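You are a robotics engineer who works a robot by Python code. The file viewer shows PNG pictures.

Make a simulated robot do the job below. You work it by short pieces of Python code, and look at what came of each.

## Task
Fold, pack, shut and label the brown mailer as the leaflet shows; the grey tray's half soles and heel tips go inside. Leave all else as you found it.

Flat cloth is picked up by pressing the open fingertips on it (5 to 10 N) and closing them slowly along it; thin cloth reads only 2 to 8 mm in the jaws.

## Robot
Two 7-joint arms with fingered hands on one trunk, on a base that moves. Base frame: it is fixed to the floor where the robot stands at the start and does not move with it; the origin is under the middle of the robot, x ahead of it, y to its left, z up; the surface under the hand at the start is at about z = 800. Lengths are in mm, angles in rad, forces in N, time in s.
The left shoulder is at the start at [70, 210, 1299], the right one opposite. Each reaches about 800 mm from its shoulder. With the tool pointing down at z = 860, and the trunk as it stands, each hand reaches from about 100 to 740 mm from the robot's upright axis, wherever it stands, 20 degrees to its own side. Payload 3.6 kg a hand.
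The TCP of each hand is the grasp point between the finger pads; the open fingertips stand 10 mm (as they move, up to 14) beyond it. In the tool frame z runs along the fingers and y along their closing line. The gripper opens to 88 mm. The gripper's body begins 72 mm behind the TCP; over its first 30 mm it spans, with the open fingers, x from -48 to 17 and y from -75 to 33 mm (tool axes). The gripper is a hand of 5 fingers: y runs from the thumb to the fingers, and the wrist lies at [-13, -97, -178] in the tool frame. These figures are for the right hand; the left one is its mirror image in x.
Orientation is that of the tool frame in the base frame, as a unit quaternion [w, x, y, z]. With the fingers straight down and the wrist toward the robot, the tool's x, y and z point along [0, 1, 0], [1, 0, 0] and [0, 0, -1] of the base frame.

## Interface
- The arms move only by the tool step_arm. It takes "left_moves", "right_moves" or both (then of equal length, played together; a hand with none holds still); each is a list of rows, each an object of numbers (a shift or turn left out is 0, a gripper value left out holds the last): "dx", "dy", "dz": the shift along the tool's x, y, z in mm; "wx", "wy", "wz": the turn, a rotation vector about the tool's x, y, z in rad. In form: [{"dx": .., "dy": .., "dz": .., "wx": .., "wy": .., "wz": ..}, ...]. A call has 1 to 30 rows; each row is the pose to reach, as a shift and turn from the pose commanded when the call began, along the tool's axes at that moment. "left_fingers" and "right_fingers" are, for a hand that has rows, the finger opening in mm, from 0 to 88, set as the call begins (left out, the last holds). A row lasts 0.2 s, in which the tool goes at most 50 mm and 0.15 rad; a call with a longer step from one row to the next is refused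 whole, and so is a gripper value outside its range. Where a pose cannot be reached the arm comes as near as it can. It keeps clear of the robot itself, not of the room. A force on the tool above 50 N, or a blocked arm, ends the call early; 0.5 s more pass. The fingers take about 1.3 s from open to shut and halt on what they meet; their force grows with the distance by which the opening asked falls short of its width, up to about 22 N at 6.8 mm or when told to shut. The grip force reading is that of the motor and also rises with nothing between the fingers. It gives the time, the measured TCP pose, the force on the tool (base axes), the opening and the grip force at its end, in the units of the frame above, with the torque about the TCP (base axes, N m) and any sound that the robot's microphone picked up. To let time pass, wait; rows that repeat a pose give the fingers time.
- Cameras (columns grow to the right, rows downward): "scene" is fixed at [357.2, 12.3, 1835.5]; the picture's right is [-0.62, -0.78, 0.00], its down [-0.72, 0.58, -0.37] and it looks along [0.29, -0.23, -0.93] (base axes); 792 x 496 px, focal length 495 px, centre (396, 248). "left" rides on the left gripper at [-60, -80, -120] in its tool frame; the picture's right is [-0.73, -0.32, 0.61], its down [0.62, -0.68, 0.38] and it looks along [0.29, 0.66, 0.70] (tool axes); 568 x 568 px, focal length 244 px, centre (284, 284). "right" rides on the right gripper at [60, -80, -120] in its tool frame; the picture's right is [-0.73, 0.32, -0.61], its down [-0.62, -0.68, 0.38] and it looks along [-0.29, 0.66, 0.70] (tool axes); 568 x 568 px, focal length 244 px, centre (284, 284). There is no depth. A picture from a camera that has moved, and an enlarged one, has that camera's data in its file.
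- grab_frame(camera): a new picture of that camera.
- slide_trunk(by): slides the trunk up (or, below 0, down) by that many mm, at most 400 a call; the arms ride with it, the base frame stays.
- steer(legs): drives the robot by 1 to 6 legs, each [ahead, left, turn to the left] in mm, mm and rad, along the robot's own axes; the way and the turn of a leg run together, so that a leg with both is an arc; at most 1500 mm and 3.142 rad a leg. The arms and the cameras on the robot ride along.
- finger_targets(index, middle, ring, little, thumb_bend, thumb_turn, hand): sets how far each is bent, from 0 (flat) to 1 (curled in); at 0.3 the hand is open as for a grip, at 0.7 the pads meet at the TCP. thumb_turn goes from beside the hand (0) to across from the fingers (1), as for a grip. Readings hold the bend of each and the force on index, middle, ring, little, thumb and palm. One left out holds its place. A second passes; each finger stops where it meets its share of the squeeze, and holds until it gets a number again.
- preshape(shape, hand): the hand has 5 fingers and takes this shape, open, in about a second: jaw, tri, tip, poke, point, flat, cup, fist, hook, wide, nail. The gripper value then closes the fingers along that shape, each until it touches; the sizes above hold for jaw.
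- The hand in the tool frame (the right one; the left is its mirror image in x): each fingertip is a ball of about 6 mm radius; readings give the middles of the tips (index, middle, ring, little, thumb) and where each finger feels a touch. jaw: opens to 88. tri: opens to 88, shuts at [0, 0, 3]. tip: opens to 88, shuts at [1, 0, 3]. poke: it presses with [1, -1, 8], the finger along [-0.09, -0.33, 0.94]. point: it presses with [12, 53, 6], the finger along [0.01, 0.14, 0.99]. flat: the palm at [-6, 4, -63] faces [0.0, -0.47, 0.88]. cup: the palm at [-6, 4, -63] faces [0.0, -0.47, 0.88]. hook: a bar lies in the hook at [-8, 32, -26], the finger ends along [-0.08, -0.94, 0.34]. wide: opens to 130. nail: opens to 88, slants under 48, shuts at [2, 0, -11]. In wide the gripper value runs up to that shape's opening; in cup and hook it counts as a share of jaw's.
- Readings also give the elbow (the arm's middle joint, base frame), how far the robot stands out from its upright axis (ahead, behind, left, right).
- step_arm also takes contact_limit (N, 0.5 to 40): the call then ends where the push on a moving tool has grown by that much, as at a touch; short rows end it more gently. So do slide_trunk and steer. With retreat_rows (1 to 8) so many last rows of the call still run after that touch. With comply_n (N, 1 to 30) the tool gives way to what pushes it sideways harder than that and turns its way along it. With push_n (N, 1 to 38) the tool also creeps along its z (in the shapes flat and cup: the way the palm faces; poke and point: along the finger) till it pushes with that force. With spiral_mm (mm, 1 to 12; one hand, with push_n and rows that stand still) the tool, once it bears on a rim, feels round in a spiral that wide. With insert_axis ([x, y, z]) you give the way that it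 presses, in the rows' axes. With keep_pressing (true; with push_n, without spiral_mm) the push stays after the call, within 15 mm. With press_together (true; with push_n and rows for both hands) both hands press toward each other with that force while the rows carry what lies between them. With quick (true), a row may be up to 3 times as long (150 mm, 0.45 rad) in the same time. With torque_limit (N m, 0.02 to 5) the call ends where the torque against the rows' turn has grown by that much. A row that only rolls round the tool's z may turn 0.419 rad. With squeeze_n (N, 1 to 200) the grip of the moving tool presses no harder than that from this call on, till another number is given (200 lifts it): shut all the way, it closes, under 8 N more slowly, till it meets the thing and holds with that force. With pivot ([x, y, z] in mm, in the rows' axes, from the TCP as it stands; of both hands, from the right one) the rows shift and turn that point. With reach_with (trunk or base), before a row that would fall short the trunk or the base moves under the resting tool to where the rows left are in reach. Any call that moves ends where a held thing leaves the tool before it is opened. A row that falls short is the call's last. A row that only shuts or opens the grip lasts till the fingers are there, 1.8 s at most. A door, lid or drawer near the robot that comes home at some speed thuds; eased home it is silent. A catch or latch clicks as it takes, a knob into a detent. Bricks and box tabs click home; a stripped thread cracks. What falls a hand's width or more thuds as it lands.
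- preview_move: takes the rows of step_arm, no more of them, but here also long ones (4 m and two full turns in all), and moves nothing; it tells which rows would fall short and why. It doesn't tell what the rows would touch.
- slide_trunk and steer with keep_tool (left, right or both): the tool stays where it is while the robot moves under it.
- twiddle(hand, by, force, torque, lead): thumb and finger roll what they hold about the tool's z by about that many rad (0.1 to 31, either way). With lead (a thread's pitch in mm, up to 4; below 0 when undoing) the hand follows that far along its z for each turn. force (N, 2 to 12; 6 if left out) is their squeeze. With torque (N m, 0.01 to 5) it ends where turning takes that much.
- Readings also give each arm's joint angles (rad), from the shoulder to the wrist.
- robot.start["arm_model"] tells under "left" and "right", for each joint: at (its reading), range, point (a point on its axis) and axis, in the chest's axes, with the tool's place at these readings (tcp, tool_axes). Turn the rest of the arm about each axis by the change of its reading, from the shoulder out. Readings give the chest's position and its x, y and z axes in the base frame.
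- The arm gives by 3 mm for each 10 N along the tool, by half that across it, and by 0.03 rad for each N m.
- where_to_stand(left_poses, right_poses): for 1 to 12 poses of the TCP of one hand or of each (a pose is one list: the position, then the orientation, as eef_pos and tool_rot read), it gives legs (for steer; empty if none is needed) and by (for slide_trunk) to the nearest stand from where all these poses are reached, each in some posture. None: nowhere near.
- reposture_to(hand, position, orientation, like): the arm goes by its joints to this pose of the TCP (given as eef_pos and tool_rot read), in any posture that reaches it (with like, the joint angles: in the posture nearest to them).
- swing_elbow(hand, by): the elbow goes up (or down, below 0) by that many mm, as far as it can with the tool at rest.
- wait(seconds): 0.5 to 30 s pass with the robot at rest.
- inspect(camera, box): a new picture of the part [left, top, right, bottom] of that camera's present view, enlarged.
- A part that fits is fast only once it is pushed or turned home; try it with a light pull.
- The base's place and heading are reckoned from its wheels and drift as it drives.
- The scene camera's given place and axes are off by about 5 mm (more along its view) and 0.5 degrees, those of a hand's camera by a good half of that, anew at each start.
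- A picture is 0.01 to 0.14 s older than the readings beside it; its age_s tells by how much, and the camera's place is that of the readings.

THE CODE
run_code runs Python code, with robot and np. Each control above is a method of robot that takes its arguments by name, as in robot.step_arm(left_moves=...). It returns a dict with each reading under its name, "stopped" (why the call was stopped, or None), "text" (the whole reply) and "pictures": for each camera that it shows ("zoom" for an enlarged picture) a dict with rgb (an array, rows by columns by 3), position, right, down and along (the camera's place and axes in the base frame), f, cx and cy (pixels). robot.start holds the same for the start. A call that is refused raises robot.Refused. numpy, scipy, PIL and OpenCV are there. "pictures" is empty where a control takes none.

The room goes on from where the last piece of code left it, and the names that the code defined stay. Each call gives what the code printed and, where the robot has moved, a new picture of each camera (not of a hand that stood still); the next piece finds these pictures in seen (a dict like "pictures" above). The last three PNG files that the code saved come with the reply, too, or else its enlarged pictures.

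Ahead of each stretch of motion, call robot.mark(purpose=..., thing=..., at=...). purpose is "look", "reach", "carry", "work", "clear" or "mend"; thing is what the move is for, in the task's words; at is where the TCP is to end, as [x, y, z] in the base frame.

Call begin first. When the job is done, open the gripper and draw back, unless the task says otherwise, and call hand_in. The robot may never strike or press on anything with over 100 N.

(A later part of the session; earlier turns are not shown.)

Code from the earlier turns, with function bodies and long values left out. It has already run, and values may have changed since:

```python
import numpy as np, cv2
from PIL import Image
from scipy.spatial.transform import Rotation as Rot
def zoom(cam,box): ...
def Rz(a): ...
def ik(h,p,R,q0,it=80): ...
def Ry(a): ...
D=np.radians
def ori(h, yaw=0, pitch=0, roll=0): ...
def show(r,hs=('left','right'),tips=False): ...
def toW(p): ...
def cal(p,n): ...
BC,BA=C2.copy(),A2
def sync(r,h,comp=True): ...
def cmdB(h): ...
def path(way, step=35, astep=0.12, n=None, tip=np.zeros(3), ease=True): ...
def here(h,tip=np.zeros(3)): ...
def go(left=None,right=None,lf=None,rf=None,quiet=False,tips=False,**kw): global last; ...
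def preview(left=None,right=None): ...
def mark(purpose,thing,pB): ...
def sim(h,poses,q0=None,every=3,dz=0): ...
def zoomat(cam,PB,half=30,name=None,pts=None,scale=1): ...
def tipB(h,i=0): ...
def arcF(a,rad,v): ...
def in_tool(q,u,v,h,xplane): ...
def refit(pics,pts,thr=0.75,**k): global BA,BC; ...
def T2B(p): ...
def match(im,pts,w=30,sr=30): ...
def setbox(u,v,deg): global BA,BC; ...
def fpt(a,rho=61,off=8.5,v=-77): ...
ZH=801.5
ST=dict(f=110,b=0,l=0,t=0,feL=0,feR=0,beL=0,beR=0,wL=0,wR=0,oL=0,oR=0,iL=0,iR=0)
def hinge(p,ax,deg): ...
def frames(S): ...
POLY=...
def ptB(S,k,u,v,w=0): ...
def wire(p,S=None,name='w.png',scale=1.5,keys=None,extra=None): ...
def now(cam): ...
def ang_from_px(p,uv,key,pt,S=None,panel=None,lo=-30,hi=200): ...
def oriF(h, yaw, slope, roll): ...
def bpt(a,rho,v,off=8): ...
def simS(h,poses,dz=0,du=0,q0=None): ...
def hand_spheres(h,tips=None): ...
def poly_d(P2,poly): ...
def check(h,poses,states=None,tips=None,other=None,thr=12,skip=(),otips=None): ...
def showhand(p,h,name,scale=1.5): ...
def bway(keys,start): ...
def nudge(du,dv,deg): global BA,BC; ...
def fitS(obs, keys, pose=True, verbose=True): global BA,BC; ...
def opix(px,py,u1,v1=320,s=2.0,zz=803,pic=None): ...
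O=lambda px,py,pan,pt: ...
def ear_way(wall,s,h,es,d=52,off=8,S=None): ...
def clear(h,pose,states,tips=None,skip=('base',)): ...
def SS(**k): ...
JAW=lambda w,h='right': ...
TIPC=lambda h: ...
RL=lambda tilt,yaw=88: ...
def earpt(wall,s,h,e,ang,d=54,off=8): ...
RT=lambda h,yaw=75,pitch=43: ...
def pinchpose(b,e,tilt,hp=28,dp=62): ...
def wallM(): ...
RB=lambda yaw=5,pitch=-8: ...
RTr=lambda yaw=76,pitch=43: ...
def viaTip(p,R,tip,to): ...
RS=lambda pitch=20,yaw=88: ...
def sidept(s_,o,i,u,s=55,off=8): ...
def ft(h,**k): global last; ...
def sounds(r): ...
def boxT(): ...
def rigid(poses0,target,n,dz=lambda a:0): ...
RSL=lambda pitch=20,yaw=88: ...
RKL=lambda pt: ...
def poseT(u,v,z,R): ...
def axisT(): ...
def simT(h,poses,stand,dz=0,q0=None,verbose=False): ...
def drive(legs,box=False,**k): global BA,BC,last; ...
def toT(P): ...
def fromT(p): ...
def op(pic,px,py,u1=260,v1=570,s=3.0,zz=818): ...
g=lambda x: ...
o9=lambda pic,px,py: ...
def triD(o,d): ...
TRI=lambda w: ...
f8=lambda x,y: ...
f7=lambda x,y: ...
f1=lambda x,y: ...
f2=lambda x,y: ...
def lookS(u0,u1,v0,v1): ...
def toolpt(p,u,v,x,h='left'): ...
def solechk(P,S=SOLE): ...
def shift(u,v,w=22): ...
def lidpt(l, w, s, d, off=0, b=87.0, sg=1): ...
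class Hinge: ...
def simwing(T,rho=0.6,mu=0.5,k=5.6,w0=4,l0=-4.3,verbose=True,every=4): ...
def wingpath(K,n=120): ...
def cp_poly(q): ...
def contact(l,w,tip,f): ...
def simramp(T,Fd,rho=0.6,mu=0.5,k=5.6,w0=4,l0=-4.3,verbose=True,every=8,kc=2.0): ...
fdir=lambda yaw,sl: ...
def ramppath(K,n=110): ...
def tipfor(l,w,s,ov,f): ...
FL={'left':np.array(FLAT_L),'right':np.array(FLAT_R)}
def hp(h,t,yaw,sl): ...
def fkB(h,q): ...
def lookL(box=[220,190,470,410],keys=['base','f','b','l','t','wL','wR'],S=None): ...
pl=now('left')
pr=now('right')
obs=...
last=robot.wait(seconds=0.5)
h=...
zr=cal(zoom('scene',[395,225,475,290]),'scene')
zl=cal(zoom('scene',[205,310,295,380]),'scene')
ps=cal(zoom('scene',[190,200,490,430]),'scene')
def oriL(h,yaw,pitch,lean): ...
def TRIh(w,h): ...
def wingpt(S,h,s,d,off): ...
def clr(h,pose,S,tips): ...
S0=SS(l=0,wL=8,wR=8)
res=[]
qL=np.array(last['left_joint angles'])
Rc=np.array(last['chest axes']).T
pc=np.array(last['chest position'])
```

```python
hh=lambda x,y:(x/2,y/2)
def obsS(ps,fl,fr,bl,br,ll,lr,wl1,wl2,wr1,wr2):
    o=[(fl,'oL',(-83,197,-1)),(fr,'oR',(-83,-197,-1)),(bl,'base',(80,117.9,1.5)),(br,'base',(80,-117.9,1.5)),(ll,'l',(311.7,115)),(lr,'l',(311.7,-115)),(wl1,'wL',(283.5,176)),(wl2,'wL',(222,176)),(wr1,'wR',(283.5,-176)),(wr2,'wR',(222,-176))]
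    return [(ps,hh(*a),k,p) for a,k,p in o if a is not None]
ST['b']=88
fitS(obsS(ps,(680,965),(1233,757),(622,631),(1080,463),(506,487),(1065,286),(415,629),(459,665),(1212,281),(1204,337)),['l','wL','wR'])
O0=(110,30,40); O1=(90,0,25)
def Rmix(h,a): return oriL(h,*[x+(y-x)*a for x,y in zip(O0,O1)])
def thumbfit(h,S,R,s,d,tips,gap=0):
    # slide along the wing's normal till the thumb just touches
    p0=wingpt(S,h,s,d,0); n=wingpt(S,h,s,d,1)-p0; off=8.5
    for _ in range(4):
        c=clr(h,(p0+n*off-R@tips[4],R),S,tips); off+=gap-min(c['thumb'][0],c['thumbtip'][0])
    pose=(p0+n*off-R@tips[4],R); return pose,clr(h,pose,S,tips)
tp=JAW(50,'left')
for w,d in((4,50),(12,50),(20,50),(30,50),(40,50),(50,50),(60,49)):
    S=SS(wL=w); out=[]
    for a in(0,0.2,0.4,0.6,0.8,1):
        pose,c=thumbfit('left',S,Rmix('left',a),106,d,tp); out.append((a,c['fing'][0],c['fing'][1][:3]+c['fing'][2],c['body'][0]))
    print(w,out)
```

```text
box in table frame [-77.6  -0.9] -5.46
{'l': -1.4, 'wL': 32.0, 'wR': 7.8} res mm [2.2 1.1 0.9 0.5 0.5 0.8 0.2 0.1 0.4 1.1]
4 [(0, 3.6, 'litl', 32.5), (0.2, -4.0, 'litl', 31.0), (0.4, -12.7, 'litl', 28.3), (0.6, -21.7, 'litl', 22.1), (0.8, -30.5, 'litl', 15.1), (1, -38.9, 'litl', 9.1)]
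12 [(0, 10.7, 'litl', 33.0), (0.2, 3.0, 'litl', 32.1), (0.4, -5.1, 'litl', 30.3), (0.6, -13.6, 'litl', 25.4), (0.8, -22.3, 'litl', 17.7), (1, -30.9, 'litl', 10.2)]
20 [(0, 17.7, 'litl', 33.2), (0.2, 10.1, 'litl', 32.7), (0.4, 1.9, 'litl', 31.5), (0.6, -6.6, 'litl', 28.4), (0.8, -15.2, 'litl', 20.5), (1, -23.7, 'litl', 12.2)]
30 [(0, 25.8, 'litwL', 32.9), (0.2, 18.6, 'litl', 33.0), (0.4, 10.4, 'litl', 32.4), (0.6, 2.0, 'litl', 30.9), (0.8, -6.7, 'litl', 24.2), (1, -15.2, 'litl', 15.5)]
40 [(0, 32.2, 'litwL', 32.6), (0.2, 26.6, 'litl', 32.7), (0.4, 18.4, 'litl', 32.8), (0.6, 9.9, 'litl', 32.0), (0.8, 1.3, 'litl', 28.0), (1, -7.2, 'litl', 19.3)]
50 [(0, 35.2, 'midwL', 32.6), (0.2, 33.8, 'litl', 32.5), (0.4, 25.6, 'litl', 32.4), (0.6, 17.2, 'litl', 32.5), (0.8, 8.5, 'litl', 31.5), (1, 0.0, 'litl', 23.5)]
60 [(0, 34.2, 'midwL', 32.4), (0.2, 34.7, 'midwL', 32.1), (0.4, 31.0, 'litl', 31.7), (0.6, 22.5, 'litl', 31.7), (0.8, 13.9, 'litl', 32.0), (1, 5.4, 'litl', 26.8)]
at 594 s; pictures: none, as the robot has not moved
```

```python
for h in('left','right'): sync(last,h)
SG={'left':1,'right':-1}; WK={'left':'wL','right':'wR'}
aw=lambda w: float(np.interp(w,[4,12,20,30,40,50,58],[0,0.15,0.33,0.53,0.73,0.91,1]))
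def foldpose(h,w,gap=0,l=None,s=106,d=50):
    S=SS(**{WK[h]:w}); 
    if l is not None: S['l']=l
    return thumbfit(h,S,Rmix(h,aw(w)),s,d,JAW(50,h),gap)[0]
def pinchpose(h,l=None,s=106,d=41,w=92):
    S=SS(**{WK[h]:w}); S['l']=ST['l']; R=Rmix(h,1); p=wingpt(S,h,s,d,0)-R@[0,0,2.5]
    if l is not None:
        Fa=frames(dict(S,l=l))['l']@np.linalg.inv(frames(S)['l']); p=Fa[:3,:3]@p+Fa[:3,3]; R=Fa[:3,:3]@R
    return p,R
w0={'left':24,'right':6}; TR={}; PRE={}
for h in SG:
    st_=foldpose(h,w0[h],gap=4); c=here(h); sg=SG[h]
    PRE[h]=(st_[0]+[-42,26*sg,4],st_[1])
    Rm=c[1]@Rot.from_rotvec(0.45*Rot.from_matrix(c[1].T@st_[1]).as_rotvec()).as_matrix()
    TR[h]=path([c,(c[0]+[-4,28*sg,4],c[1]),(np.array([15,225*sg,965.]),Rm),PRE[h]],n=22)
    print(h,c[0].round(),PRE[h][0].round(),st_[0].round(),'step',max(np.linalg.norm(Rot.from_matrix(a[1].T@b[1]).as_rotvec()) for a,b in zip(TR[h],TR[h][1:])).round(3))
    S1=SS(wL=w0['left'],wR=w0['right'])
    check(h,TR[h][3:8],states=S1,tips=FL[h],thr=25); check(h,TR[h][5:],states=S1,tips=JAW(50,h),thr=25)
    AP=path([PRE[h],(st_[0]+[-8,20*sg,1],st_[1]),st_],step=10); check(h,AP,states=S1,tips=JAW(50,h),thr=10)
    FO=[foldpose(h,w) for w in np.linspace(w0[h],56,10)]; CL=[pinchpose(h,l) for l in np.linspace(ST['l'],48,10)]
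    print(FO[-1][0].round(1),CL[0][0].round(1),CL[-1][0].round(1))
    check(h,CL,states=[SS(l=l,wL=92,wR=92) for l in np.linspace(ST['l'],48,10)],tips=JAW(3,h),thr=25)
    sim(h,TR[h]+AP+FO+CL,every=7)
    globals()['ALL_'+h]=TR[h]+AP+FO+CL
preview(left=ALL_left[:len(ALL_right)],right=ALL_right[:len(ALL_left)])
```

```text
left [ 33. 190. 918.] [ 28. 163. 989.] [ 70. 137. 985.] step 0.084
left 5 rows: {'wL': (-7.5, 2, 'index tip')}
left 17 rows: {'wL': (18.2, 11, 'little tip')}
left 8 rows: {'l': (1.3, 7, 'little tip'), 't': (8.3, 7, 'little'), 'wL': (2.1, 5, 'little tip')}
[ 52.4 119.  982.2] [ 48.3 113.6 982.7] [-23.2 113.6 917. ]
left 10 rows: {'l': (8.4, 0, 'little tip'), 't': (15.6, 9, 'little'), 'wL': (-1.0, 0, 'thumb tip')}
0 [ 0.72  1.24 -1.5   2.24 -0.17 -0.63  1.37] 0.0 0.0 elb [-257.  490. 1183.] wr [-102.  274. 1059.]
7 [ 0.56  1.39 -1.25  2.24  0.16 -0.21  0.7 ] 0.0 0.0 elb [-293.  503. 1214.] wr [-101.  325. 1083.]
14 [ 1.88  1.27 -2.57  2.16  0.07  0.17  0.54] 0.0 0.0 elb [-235.  500. 1287.] wr [ -64.  343. 1109.]
21 [ 0.88  1.2  -1.29  2.09 -1.18  0.64  1.4 ] 0.0 0.0 elb [-232.  488. 1197.] wr [ -15.  304. 1128.]
28 [ 0.89  1.05 -1.24  1.96 -1.23  0.71  1.45] 0.0 0.0 elb [-197.  468. 1174.] wr [  26.  285. 1125.]
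35 [ 0.88  1.02 -1.24  2.11 -1.74  0.69  2.09] 0.0 0.0 elb [-193.  463. 1168.] wr [  -1.  244. 1139.]
42 [ 0.22  0.81 -0.65  2.32 -2.31  0.98  2.23] 0.0 0.0 elb [-264.  418. 1064.] wr [ -66.  210. 1125.]
49 [-0.58  0.48 -0.32  2.19 -1.86  0.28  0.62] 0.0 0.0 elb [-456.  321. 1032.] wr [-191.  210.  977.]
right [  71. -204.  917.] [  38. -167.  989.] [  80. -141.  985.] step 0.085
right 5 rows: {'wR': (-5.7, 3, 'middle tip')}
right 17 rows: {'wR': (24.4, 16, 'thumb tip')}
right 8 rows: {'l': (-0.0, 7, 'little tip'), 't': (5.0, 7, 'little tip'), 'wR': (1.0, 6, 'little tip')}
[  52.4 -119.   982.2] [  48.3 -113.6  982.7] [ -23.2 -113.6  917. ]
right 10 rows: {'l': (8.4, 0, 'little tip'), 't': (15.6, 9, 'little'), 'wR': (-1.0, 0, 'thumb tip')}
0 [-0.42  0.72  0.04  2.18  0.79 -0.69 -0.14] 0.0 0.0 elb [-319. -426. 1058.] wr [ -50. -313. 1058.]
7 [-0.65  0.85  0.24  2.24  1.42 -0.63 -0.94] 0.0 0.0 elb [-346. -459. 1104.] wr [ -75. -352. 1078.]
14 [-0.51  0.88  0.24  2.19  1.78 -0.94 -1.6 ] 0.0 0.0 elb [-316. -462. 1099.] wr [ -41. -361. 1100.]
21 [-0.05  1.09 -0.23  2.08  1.94 -1.   -1.94] 0.0 0.0 elb [-225. -482. 1130.] wr [  22. -324. 1116.]
28 [ 0.24  1.03 -0.48  1.95  1.92 -1.   -1.92] 0.0 0.0 elb [-183. -465. 1121.] wr [  62. -305. 1112.]
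35 [ 0.29  1.14 -0.65  2.21  1.42 -0.72 -1.18] 0.0 0.0 elb [-183. -480. 1148.] wr [   9. -260. 1132.]
42 [ 0.36  1.16 -0.95  2.45  0.52 -0.75 -0.36] 0.0 0.0 elb [-179. -480. 1149.] wr [ -66. -210. 1125.]
49 [-0.29  0.99 -0.93  2.24 -1.4  -0.56  0.41] 0.0 0.0 elb [-286. -462. 1093.] wr [-191. -210.  977.]
every row is in reach
left fingertips at the last pose, as now bent (base frame): [[486.0, 16.0, 920.0], [499.0, 10.0, 929.0], [503.0, 16.0, 947.0], [502.0, 34.0, 968.0], [557.0, 140.0, 916.0]]
right fingertips at the last pose, as now bent (base frame): [[469.0, -40.0, 908.0], [484.0, -38.0, 929.0], [482.0, -43.0, 949.0], [471.0, -60.0, 968.0], [455.0, -176.0, 916.0]]
at 594 s; pictures: scene
```

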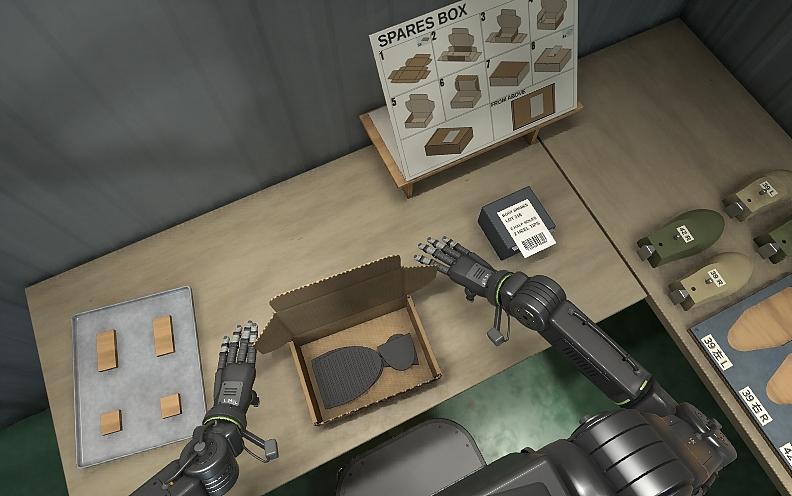

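```python
for h in SG:
    c=here(h); sg=SG[h]; st_=foldpose(h,w0[h],gap=4)
    Rm=c[1]@Rot.from_rotvec(0.45*Rot.from_matrix(c[1].T@st_[1]).as_rotvec()).as_matrix()
    a=[(c[0]+np.array(d)*[1,sg,1],c[1]) for d in([0,6,0],[-3,17,2],[-10,29,6],[-20,38,12])]
    TR[h]=a+path([a[-1],(np.array([-5,228*sg,965.]),Rm),PRE[h]],n=17)
    check(h,TR[h][1:9],states=S1,tips=FL[h],thr=30); check(h,TR[h][5:],states=S1,tips=JAW(50,h),thr=30)
    print(max(np.linalg.norm(Rot.from_matrix(a[1].T@b[1]).as_rotvec()) for a,b in zip(TR[h],TR[h][1:])).round(3))
mark('mend','lid wings',PRE['left'][0])
r=go(TR['left'],TR['right'],lf=50,rf=50); print(r['left_fingertips'],r['right_fingertips'],r['left_shape'],r['right_shape'])
ps=cal(zoom('scene',[190,200,490,430]),'scene'); wire(ps,S=S1,name='s.png',scale=2,keys=['base','f','b','l','t','wL','wR'])
```

```text
left 8 rows: {'wL': (4.5, 7, 'middle tip')}
left 16 rows: {'wL': (25.2, 15, 'thumb tip')}
0.102
right 8 rows: {'wR': (6.4, 4, 'index tip')}
right 16 rows: {'wR': (24.4, 15, 'thumb tip')}
0.104
t=598.7 stopped=None
 left: pB=[ 28.1 163.3 986.9] fB=[ 0.6 -0.8  0.3] w=51.9 ff=[0.0, 0.1, 0.0, 0.1, 0.0, 0.1] q=[ 1.75  1.11 -2.32  2.11 -0.57  0.35  0.93]
 right: pB=[  36.8 -167.9  988.3] fB=[-0.3 -0.5  0. ] w=50.6 ff=[0.0, 0.0, 0.0, 0.1, 0.0, 0.0] q=[-0.08  1.07 -0.19  2.09  1.92 -1.03 -1.94]
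  left joints allow a turn about the tool's z of: [3.142, -2.793]
  right joints allow a turn about the tool's z of: [2.269, -2.618]
[[-5.4, 30.9, 2.5], [9.0, 31.0, 3.6], [23.2, 31.5, 0.3], [35.5, 32.8, -10.2], [0.1, -31.3, 3.0]] [[4.7, 31.9, 4.2], [-8.9, 31.6, 3.6], [-22.5, 31.0, -0.5], [-36.5, 32.7, -9.3], [-0.5, -32.3, 3.1]] wide jaw
at 599 s; pictures: scene, right, left, s.png
```

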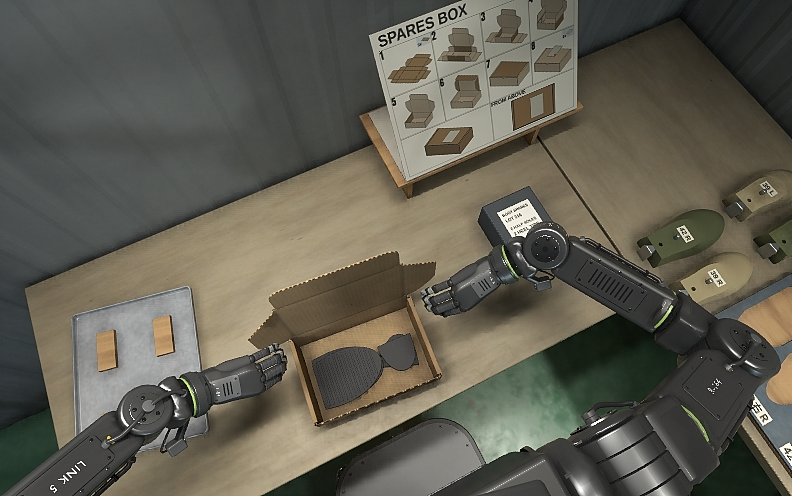

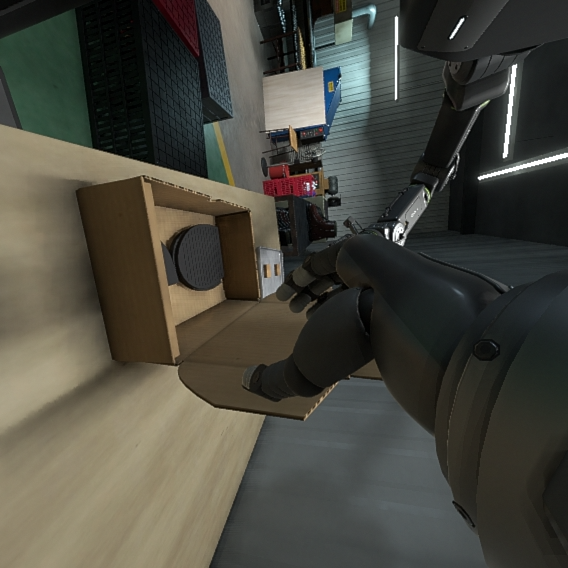

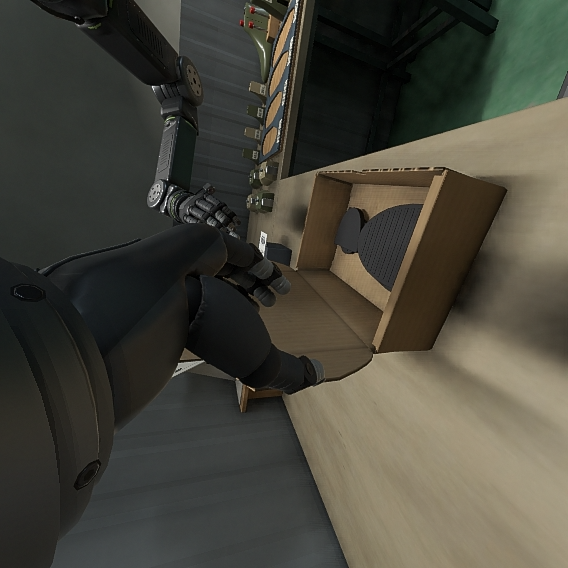

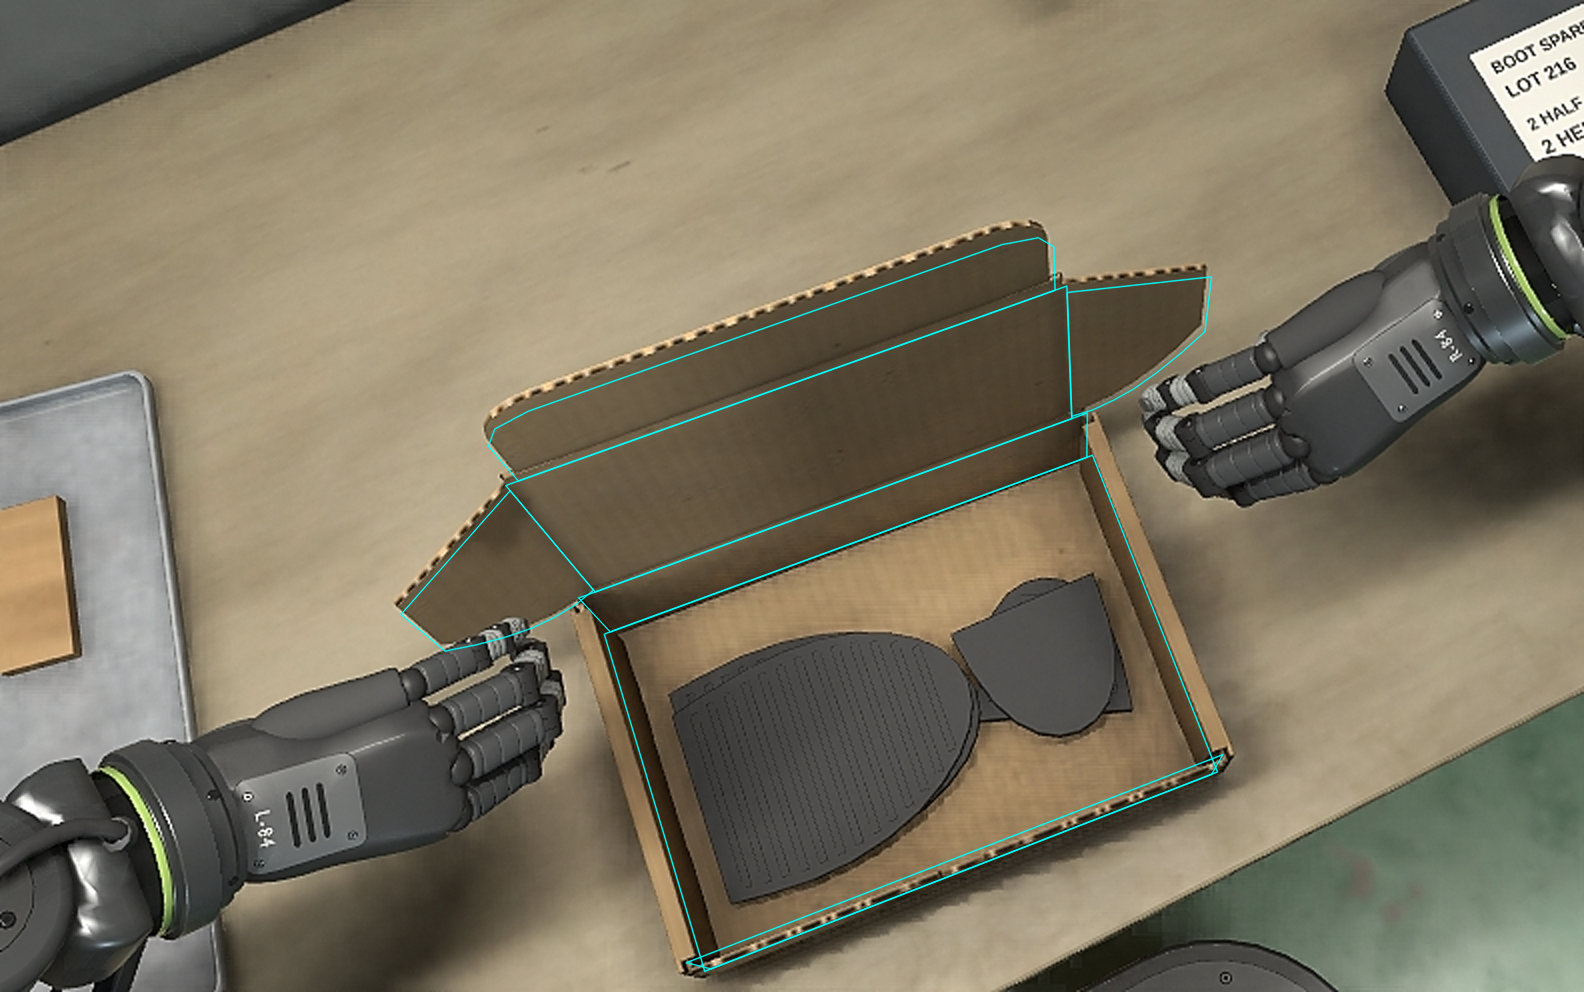

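```python
pl=now('left');pr=now('right')
obs=obsS(ps,(682,968),(1233,758),(622,632),(1081,464),(501,476),(1061,274),(396,605),(441,650),(1206,266),(1201,329))
obs+=[(pr,(303,418),'wR',(283.5,-176)),(pr,(215,406),'wR',(222,-176)),(pr,(113,360),'base',(82.5,-127,-1.5)),(pr,(77,189),'base',(-82.5,-127,-1.5)),(pr,(141,177),'oR',(-83,-197,-1.5)),
(pl,(432,349),'base',(82.5,127,-1.5)),(pl,(507,188),'base',(-82.5,127,-1.5)),(pl,(446,168),'oL',(-83,197,-1.5)),(pl,(340,379),'wL',(222,176))]
fitS(obs,['b','l','wL','wR'])
for h in SG: sync(last,h)
w0={'left':ST['wL'],'right':ST['wR']}; AP={}; FO={}
for h in SG:
    sg=SG[h]; st_=foldpose(h,w0[h],gap=3); st_=(st_[0]+[-2,0,0],st_[1])
    AP[h]=path([here(h),(st_[0]+[-14,18*sg,1],st_[1]),(st_[0]+[-3,11*sg,0],st_[1]),st_],n=7)
    for k,p in enumerate(AP[h]): c=clr(h,p,ST,JAW(50,h)); print(h,k,p[0].round(),c['fing'],c['thumb'][0],c['thumbtip'][0])
wire(pl,name='l.png',scale=1.8,keys=['base','b','l','wL','oL']); wire(pr,name='r.png',scale=1.8,keys=['base','b','l','wR','oR'])
```

```text
box in table frame [-78.9  -1.3] -4.96
{'b': 87.9, 'l': -3.5, 'wL': 22.3, 'wR': 5.6} res mm [2.6 2.1 1.7 1.1 0.7 0.1 0.1 1.1 0.5 1.9 0.3 2.6 2.1 2.5 0.7 2.2 3.2 2.7 0.5]
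left 0 [ 37. 163. 987.] (31.3, 'little tip', 'wL') 27.4 21.4
left 1 [ 45. 161. 986.] (25.1, 'little tip', 'wL') 21.5 14.7
left 2 [ 52. 158. 986.] (18.9, 'little tip', 'wL') 15.6 7.8
left 3 [ 60. 155. 986.] (12.9, 'little tip', 'wL') 11.0 2.8
left 4 [ 68. 150. 985.] (7.5, 'little tip', 'wL') 8.3 2.4
left 5 [ 71. 144. 985.] (6.8, 'little tip', 'l') 5.4 2.7
left 6 [ 72. 138. 985.] (5.7, 'little tip', 'l') 3.0 1.2
right 0 [  43. -167.  988.] (40.6, 'little tip', 'wR') 28.2 23.6
right 1 [  51. -165.  987.] (32.8, 'little tip', 'wR') 21.4 15.8
right 2 [  60. -162.  986.] (24.6, 'little tip', 'wR') 14.4 7.4
right 3 [  68. -159.  985.] (16.5, 'little tip', 'wR') 8.6 -0.2
right 4 [  77. -154.  985.] (8.6, 'little tip', 'wR') 5.3 -2.0
right 5 [  80. -148.  984.] (5.5, 'little tip', 'wR') 2.8 0.5
right 6 [  82. -141.  984.] (4.5, 'little tip', 'l') 1.5 1.0
at 599 s; pictures: l.png, r.png
```

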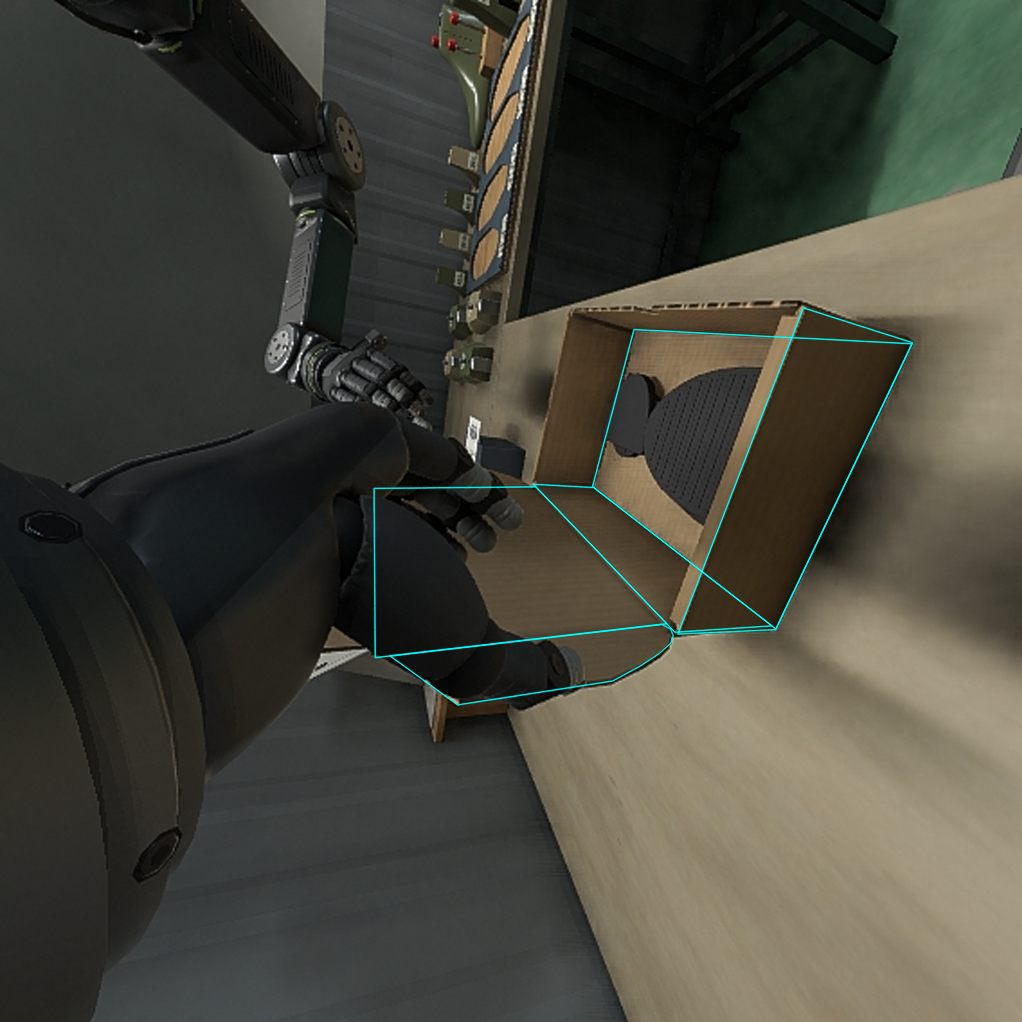

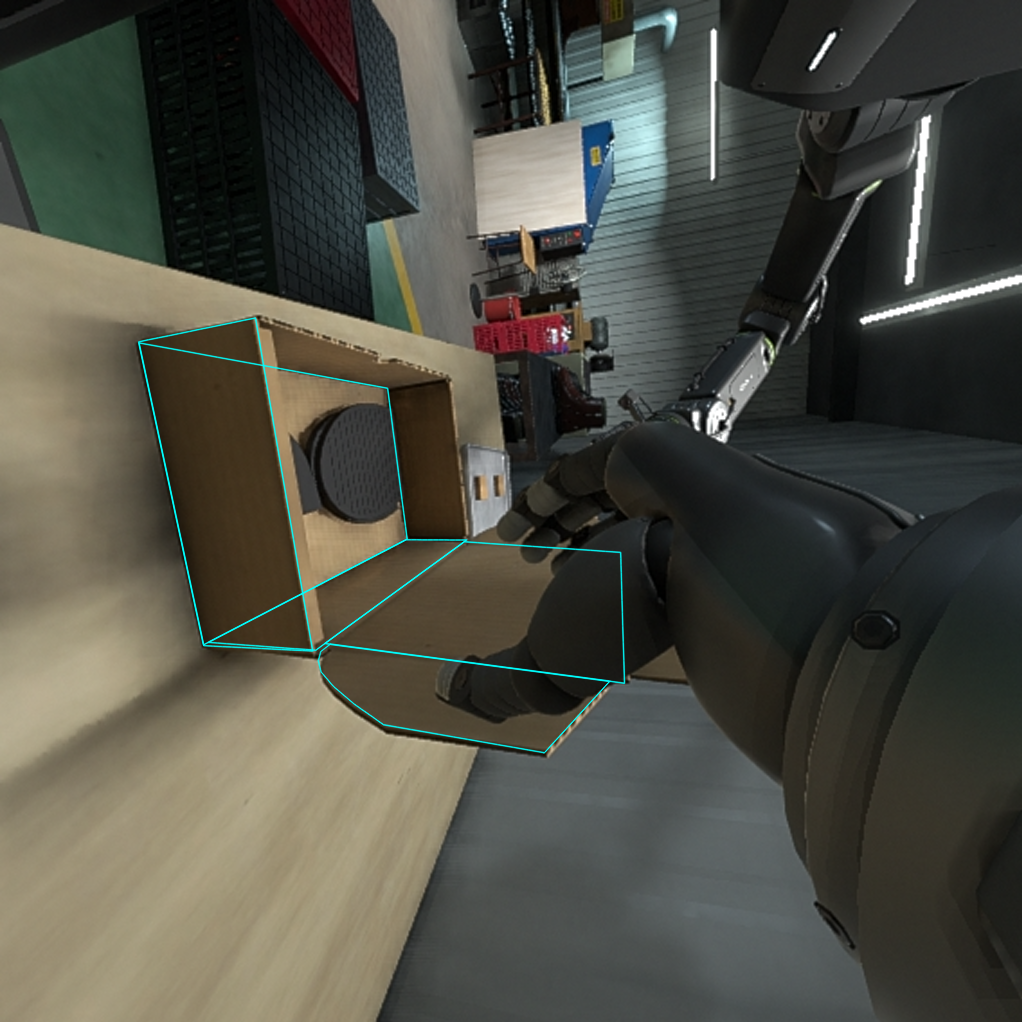

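```python
for h in SG:
    sg=SG[h]; st_=foldpose(h,w0[h],gap=3); st_=(st_[0]+[0.5 if h=='right' else -1,0,0],st_[1])
    AP[h]=path([here(h),(st_[0]+[-16,27*sg,1],st_[1]),(st_[0]+[-1,21*sg,0],st_[1]),(st_[0]+[1,10*sg,0],st_[1]),st_],n=9)
    print(h,[(clr(h,p,ST,JAW(50,h))['fing'][0],clr(h,p,ST,JAW(50,h))['thumbtip'][0]) for p in AP[h]])
mark('reach','lid wings',AP['left'][-1][0])
r=go(AP['left'],AP['right'],tips=True)
ps=cal(zoom('scene',[190,200,490,430]),'scene'); wire(ps,name='s.png',scale=2,keys=['base','f','b','l','t','wL','wR'])
```

```text
left [(31.2, 22.7), (24.9, 18.2), (18.0, 14.5), (10.9, 12.6), (3.4, 11.9), (0.3, 11.0), (1.9, 7.6), (3.8, 5.0), (4.7, 2.1)]
right [(41.0, 24.5), (33.7, 18.6), (25.7, 13.0), (17.5, 9.2), (8.3, 7.9), (1.7, 7.9), (0.4, 5.8), (1.1, 5.0), (2.1, 3.5)]
t=601.1 stopped=None
 left: pB=[ 72.8 138.7 985.3] fB=[-0.4  1.7  0. ] w=52.5 ff=[0.0, 0.0, 0.0, 0.0, 0.9, 0.1] q=[ 1.66  0.97 -2.2   1.96 -0.49  0.36  0.91]
   tipsB=[(59.0, 110.4, 984.8), (71.1, 106.9, 991.8), (80.8, 104.4, 1002.4), (85.2, 103.8, 1018.0), (85.2, 166.7, 978.3)]
 right: pB=[  84.7 -142.4  984.5] fB=[ 0.7 -0.5  0.1] w=51.0 ff=[0.0, 0.0, 0.0, 0.0, 1.2, 0.1] q=[ 0.19  0.92 -0.35  1.94  1.82 -1.12 -1.87]
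   tipsB=[(66.3, -115.7, 984.4), (76.1, -111.7, 992.9), (84.5, -109.6, 1004.2), (90.0, -107.5, 1019.8), (103.1, -169.1, 976.7)]
  left_touch: [None, None, None, None, [-0.8, -29.8, -17.0]]
  right_touch: [None, None, None, None, [2.1, -30.8, -18.8]]
  left joints allow a turn about the tool's z of: [3.316, -2.793]
  right joints allow a turn about the tool's z of: [1.047, -3.316]
at 601 s; pictures: scene, right, left, s.png
```

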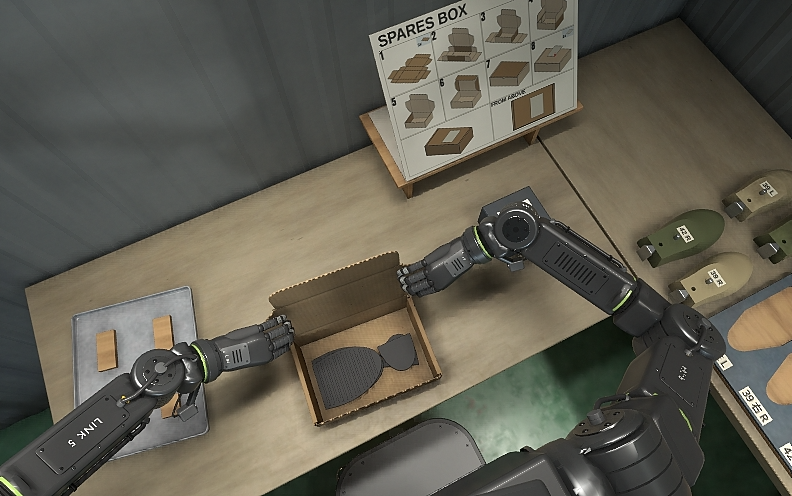

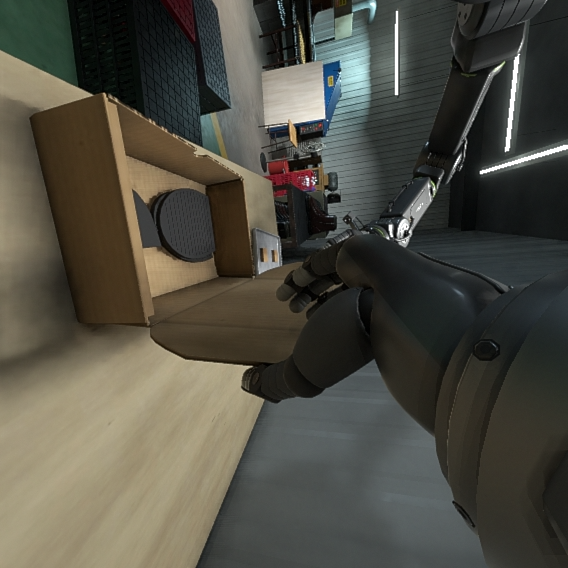

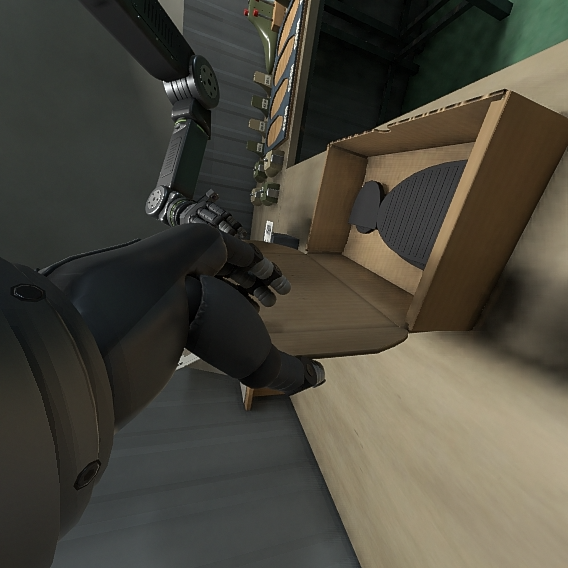

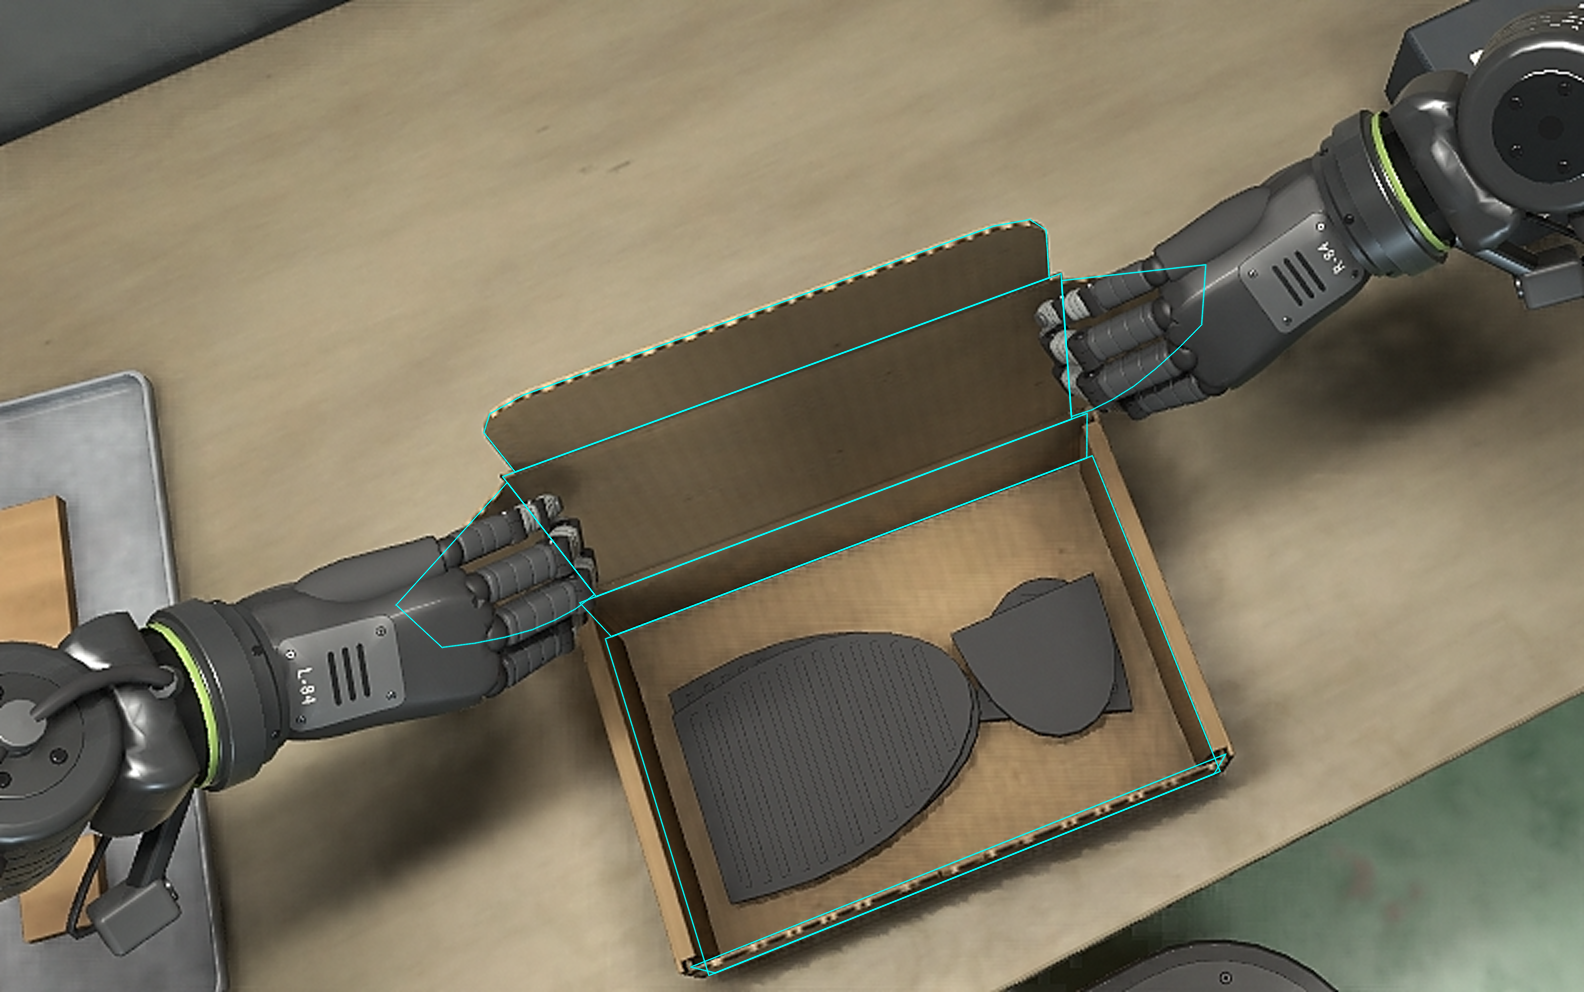

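```python
import inspect as _i
ps=now('scene'); pl=now('left'); pr=now('right')
z=zoom('scene',[190,200,490,430])
Image.fromarray(z['rgb']).save('s.png'); Image.fromarray(pl['rgb']).save('l.png'); Image.fromarray(pr['rgb']).save('r.png')
```

```text
at 601 s; pictures: s.png, l.png, r.png
```

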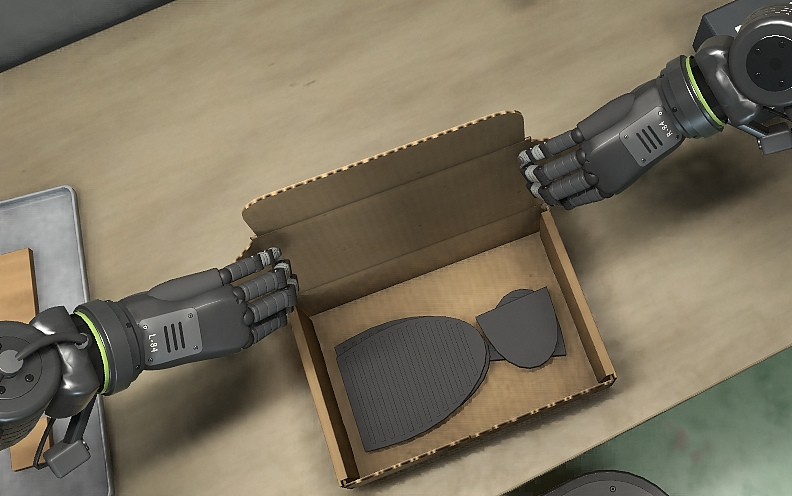

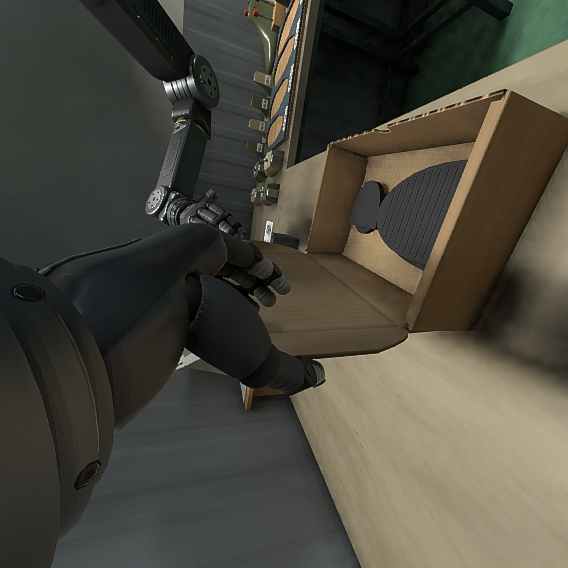

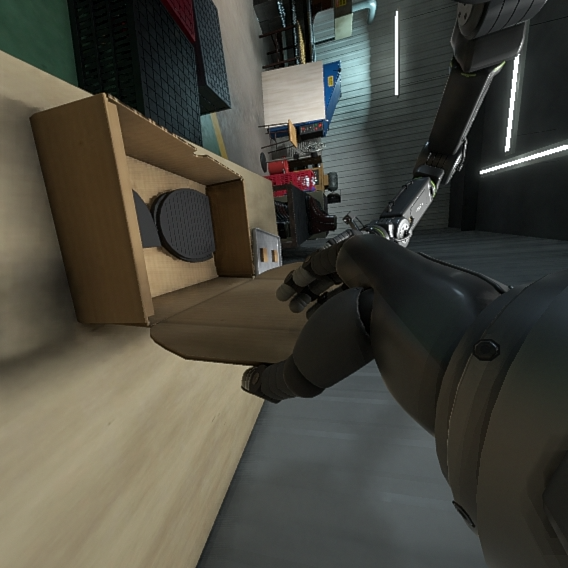

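```python
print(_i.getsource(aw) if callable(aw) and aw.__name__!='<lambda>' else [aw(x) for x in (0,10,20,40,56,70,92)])
FP={}
for h in ('left','right'):
    print(h,'cmd',cmdB(h)[0].round(1))
    ws=np.linspace(w0[h],56,11)
    FP[h]=[foldpose(h,w) for w in ws[1:]]
    for w,P in zip(ws[1:],FP[h]):
        print(round(w,1),P[0].round(1),clr(h,P,SS(**{WK[h]:w}),JAW(50,h)))
    P=pinchpose(h); print('pinch',P[0].round(1),np.linalg.norm(Rot.from_matrix(FP[h][-1][1].T@P[1]).as_rotvec()))
    for w in (60,65,70,75,80,92):
        print('   ',w,clr(h,P,SS(**{WK[h]:w}),JAW(50,h)))
```

```text
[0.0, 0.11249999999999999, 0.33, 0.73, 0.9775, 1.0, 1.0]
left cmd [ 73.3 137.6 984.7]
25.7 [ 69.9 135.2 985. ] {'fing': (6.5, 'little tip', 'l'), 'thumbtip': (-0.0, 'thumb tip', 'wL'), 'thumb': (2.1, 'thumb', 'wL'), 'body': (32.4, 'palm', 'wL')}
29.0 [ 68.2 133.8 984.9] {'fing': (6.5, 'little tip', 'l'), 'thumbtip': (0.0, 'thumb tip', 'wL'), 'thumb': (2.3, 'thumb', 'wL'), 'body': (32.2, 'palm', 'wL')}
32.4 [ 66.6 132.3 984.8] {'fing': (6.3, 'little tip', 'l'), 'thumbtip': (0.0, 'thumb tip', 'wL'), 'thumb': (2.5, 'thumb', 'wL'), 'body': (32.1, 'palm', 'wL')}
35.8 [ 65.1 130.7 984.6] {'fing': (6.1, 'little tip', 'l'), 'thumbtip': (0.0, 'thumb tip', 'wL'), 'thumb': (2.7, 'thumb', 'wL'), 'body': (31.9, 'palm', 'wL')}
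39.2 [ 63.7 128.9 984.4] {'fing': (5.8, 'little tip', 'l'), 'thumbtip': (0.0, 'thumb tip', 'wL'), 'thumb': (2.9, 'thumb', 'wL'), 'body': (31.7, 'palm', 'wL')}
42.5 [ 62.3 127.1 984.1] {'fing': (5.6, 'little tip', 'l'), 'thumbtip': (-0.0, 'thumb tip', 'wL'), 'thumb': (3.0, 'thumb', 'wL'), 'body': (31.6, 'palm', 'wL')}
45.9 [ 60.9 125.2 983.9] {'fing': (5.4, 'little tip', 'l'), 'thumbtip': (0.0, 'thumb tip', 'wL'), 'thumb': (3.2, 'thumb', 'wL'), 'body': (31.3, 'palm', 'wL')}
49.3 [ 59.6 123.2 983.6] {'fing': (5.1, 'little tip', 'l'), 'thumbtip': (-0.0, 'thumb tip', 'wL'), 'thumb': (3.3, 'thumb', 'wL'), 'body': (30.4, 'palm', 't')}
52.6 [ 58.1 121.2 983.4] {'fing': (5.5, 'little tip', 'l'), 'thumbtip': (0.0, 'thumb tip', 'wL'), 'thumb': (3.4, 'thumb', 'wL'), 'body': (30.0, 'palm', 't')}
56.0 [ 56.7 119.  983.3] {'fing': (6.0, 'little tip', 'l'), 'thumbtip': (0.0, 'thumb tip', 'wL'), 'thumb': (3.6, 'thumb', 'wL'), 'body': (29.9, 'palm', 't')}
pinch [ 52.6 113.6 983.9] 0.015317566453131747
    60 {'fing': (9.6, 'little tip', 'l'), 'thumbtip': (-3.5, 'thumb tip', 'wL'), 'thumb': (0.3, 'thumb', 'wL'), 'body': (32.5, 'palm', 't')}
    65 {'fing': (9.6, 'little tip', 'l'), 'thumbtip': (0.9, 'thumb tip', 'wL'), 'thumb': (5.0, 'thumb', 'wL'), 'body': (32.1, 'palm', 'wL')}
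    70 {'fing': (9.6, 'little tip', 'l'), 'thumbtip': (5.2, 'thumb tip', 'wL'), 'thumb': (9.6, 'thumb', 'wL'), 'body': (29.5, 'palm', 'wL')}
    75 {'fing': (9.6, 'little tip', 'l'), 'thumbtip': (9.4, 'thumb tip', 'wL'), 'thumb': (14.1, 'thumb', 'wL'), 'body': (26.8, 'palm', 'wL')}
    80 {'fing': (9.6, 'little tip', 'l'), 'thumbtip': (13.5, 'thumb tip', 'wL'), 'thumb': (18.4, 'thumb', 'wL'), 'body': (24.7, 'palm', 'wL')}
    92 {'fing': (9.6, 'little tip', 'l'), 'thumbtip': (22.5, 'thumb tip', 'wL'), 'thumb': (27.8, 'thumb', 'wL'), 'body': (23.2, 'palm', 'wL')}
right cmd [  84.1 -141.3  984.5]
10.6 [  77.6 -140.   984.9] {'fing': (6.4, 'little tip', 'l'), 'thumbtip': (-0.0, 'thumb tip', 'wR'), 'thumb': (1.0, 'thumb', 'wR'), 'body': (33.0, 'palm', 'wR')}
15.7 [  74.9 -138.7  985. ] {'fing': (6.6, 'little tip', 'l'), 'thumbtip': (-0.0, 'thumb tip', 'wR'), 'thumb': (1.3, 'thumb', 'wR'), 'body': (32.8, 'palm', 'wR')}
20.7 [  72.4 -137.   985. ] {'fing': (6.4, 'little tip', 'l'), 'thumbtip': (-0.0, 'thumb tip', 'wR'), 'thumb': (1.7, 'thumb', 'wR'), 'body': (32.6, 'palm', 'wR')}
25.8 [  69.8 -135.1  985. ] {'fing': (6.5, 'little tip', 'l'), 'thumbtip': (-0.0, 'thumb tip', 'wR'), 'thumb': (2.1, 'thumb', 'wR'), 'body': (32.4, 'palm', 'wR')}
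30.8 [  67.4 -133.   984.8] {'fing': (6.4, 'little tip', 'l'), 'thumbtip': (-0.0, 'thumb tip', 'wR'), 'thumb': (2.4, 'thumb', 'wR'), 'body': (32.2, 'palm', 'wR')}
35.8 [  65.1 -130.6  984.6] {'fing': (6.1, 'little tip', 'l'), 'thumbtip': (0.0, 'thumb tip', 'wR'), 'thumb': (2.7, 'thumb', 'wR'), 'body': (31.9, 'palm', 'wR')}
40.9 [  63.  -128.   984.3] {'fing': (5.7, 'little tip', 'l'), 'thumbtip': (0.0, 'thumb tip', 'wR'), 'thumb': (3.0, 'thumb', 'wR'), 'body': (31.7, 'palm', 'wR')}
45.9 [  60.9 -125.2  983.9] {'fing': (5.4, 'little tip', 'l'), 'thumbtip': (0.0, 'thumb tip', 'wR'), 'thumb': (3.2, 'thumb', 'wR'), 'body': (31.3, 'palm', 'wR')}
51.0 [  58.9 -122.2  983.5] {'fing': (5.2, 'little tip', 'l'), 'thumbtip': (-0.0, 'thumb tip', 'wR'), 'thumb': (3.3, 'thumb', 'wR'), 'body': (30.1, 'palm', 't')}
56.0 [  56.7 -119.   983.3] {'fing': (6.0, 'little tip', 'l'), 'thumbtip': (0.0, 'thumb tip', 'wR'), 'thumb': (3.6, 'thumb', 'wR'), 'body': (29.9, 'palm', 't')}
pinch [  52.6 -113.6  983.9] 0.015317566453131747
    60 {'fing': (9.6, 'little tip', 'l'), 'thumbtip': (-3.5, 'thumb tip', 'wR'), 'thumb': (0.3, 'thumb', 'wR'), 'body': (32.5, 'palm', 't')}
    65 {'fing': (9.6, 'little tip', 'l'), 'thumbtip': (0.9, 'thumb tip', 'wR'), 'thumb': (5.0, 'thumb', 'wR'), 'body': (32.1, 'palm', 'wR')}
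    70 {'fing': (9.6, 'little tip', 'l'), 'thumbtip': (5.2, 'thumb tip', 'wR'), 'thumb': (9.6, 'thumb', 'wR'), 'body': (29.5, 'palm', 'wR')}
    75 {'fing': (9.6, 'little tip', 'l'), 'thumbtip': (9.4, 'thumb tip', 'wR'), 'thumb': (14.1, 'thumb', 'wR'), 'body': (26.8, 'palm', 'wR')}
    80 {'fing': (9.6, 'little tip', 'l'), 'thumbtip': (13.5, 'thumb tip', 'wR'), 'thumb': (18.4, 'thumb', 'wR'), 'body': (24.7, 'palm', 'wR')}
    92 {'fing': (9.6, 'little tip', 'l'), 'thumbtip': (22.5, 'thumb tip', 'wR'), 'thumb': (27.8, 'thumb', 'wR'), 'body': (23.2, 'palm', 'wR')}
at 601 s; pictures: none, as the robot has not moved
```

```python
PL={h:FP[h][:-1]+[(0.5*(FP[h][-1][0]+FP[h][-2][0])*0+FP[h][-1][0],FP[h][-1][1]),pinchpose(h)] for h in FP}
mark('work','lid wings',pinchpose('left')[0])
r=go(PL['left'],PL['right'],tips=True)
z=zoom('scene',[190,200,490,430])
Image.fromarray(z['rgb']).save('s.png')
```

```text
t=604.0 stopped=None
 left: pB=[ 53.2 113.3 987.1] fB=[ 0.4  2.6 -0.5] w=49.4 ff=[0.0, 0.1, 0.1, 0.1, 2.2, 0.1] q=[ 1.98  0.68 -2.55  2.2   0.16 -0.21  0.78]
   tipsB=[(49.4, 82.4, 982.7), (62.9, 82.3, 987.8), (74.3, 81.9, 996.9), (81.0, 80.7, 1011.6), (54.0, 144.7, 984.9)]
 right: pB=[  53.4 -113.8  984.2] fB=[ 0.3 -2.3 -0.9] w=50.9 ff=[0.0, 0.1, 0.1, 0.0, 2.5, 0.0] q=[ 0.2   0.9  -0.5   2.33  0.97 -1.09 -0.72]
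   tipsB=[(50.5, -83.2, 979.1), (63.2, -82.3, 984.9), (73.7, -83.0, 994.3), (81.6, -81.1, 1008.0), (54.3, -147.6, 982.0)]
  left_touch: [None, None, None, None, [-0.1, -29.9, -21.9]]
  right_touch: [None, None, None, None, [0.1, -32.1, -23.0]]
  left joints allow a turn about the tool's z of: [0.0, -1.396]
  right joints allow a turn about the tool's z of: [1.745, -3.491]
at 604 s; pictures: scene, right, left, s.png
```

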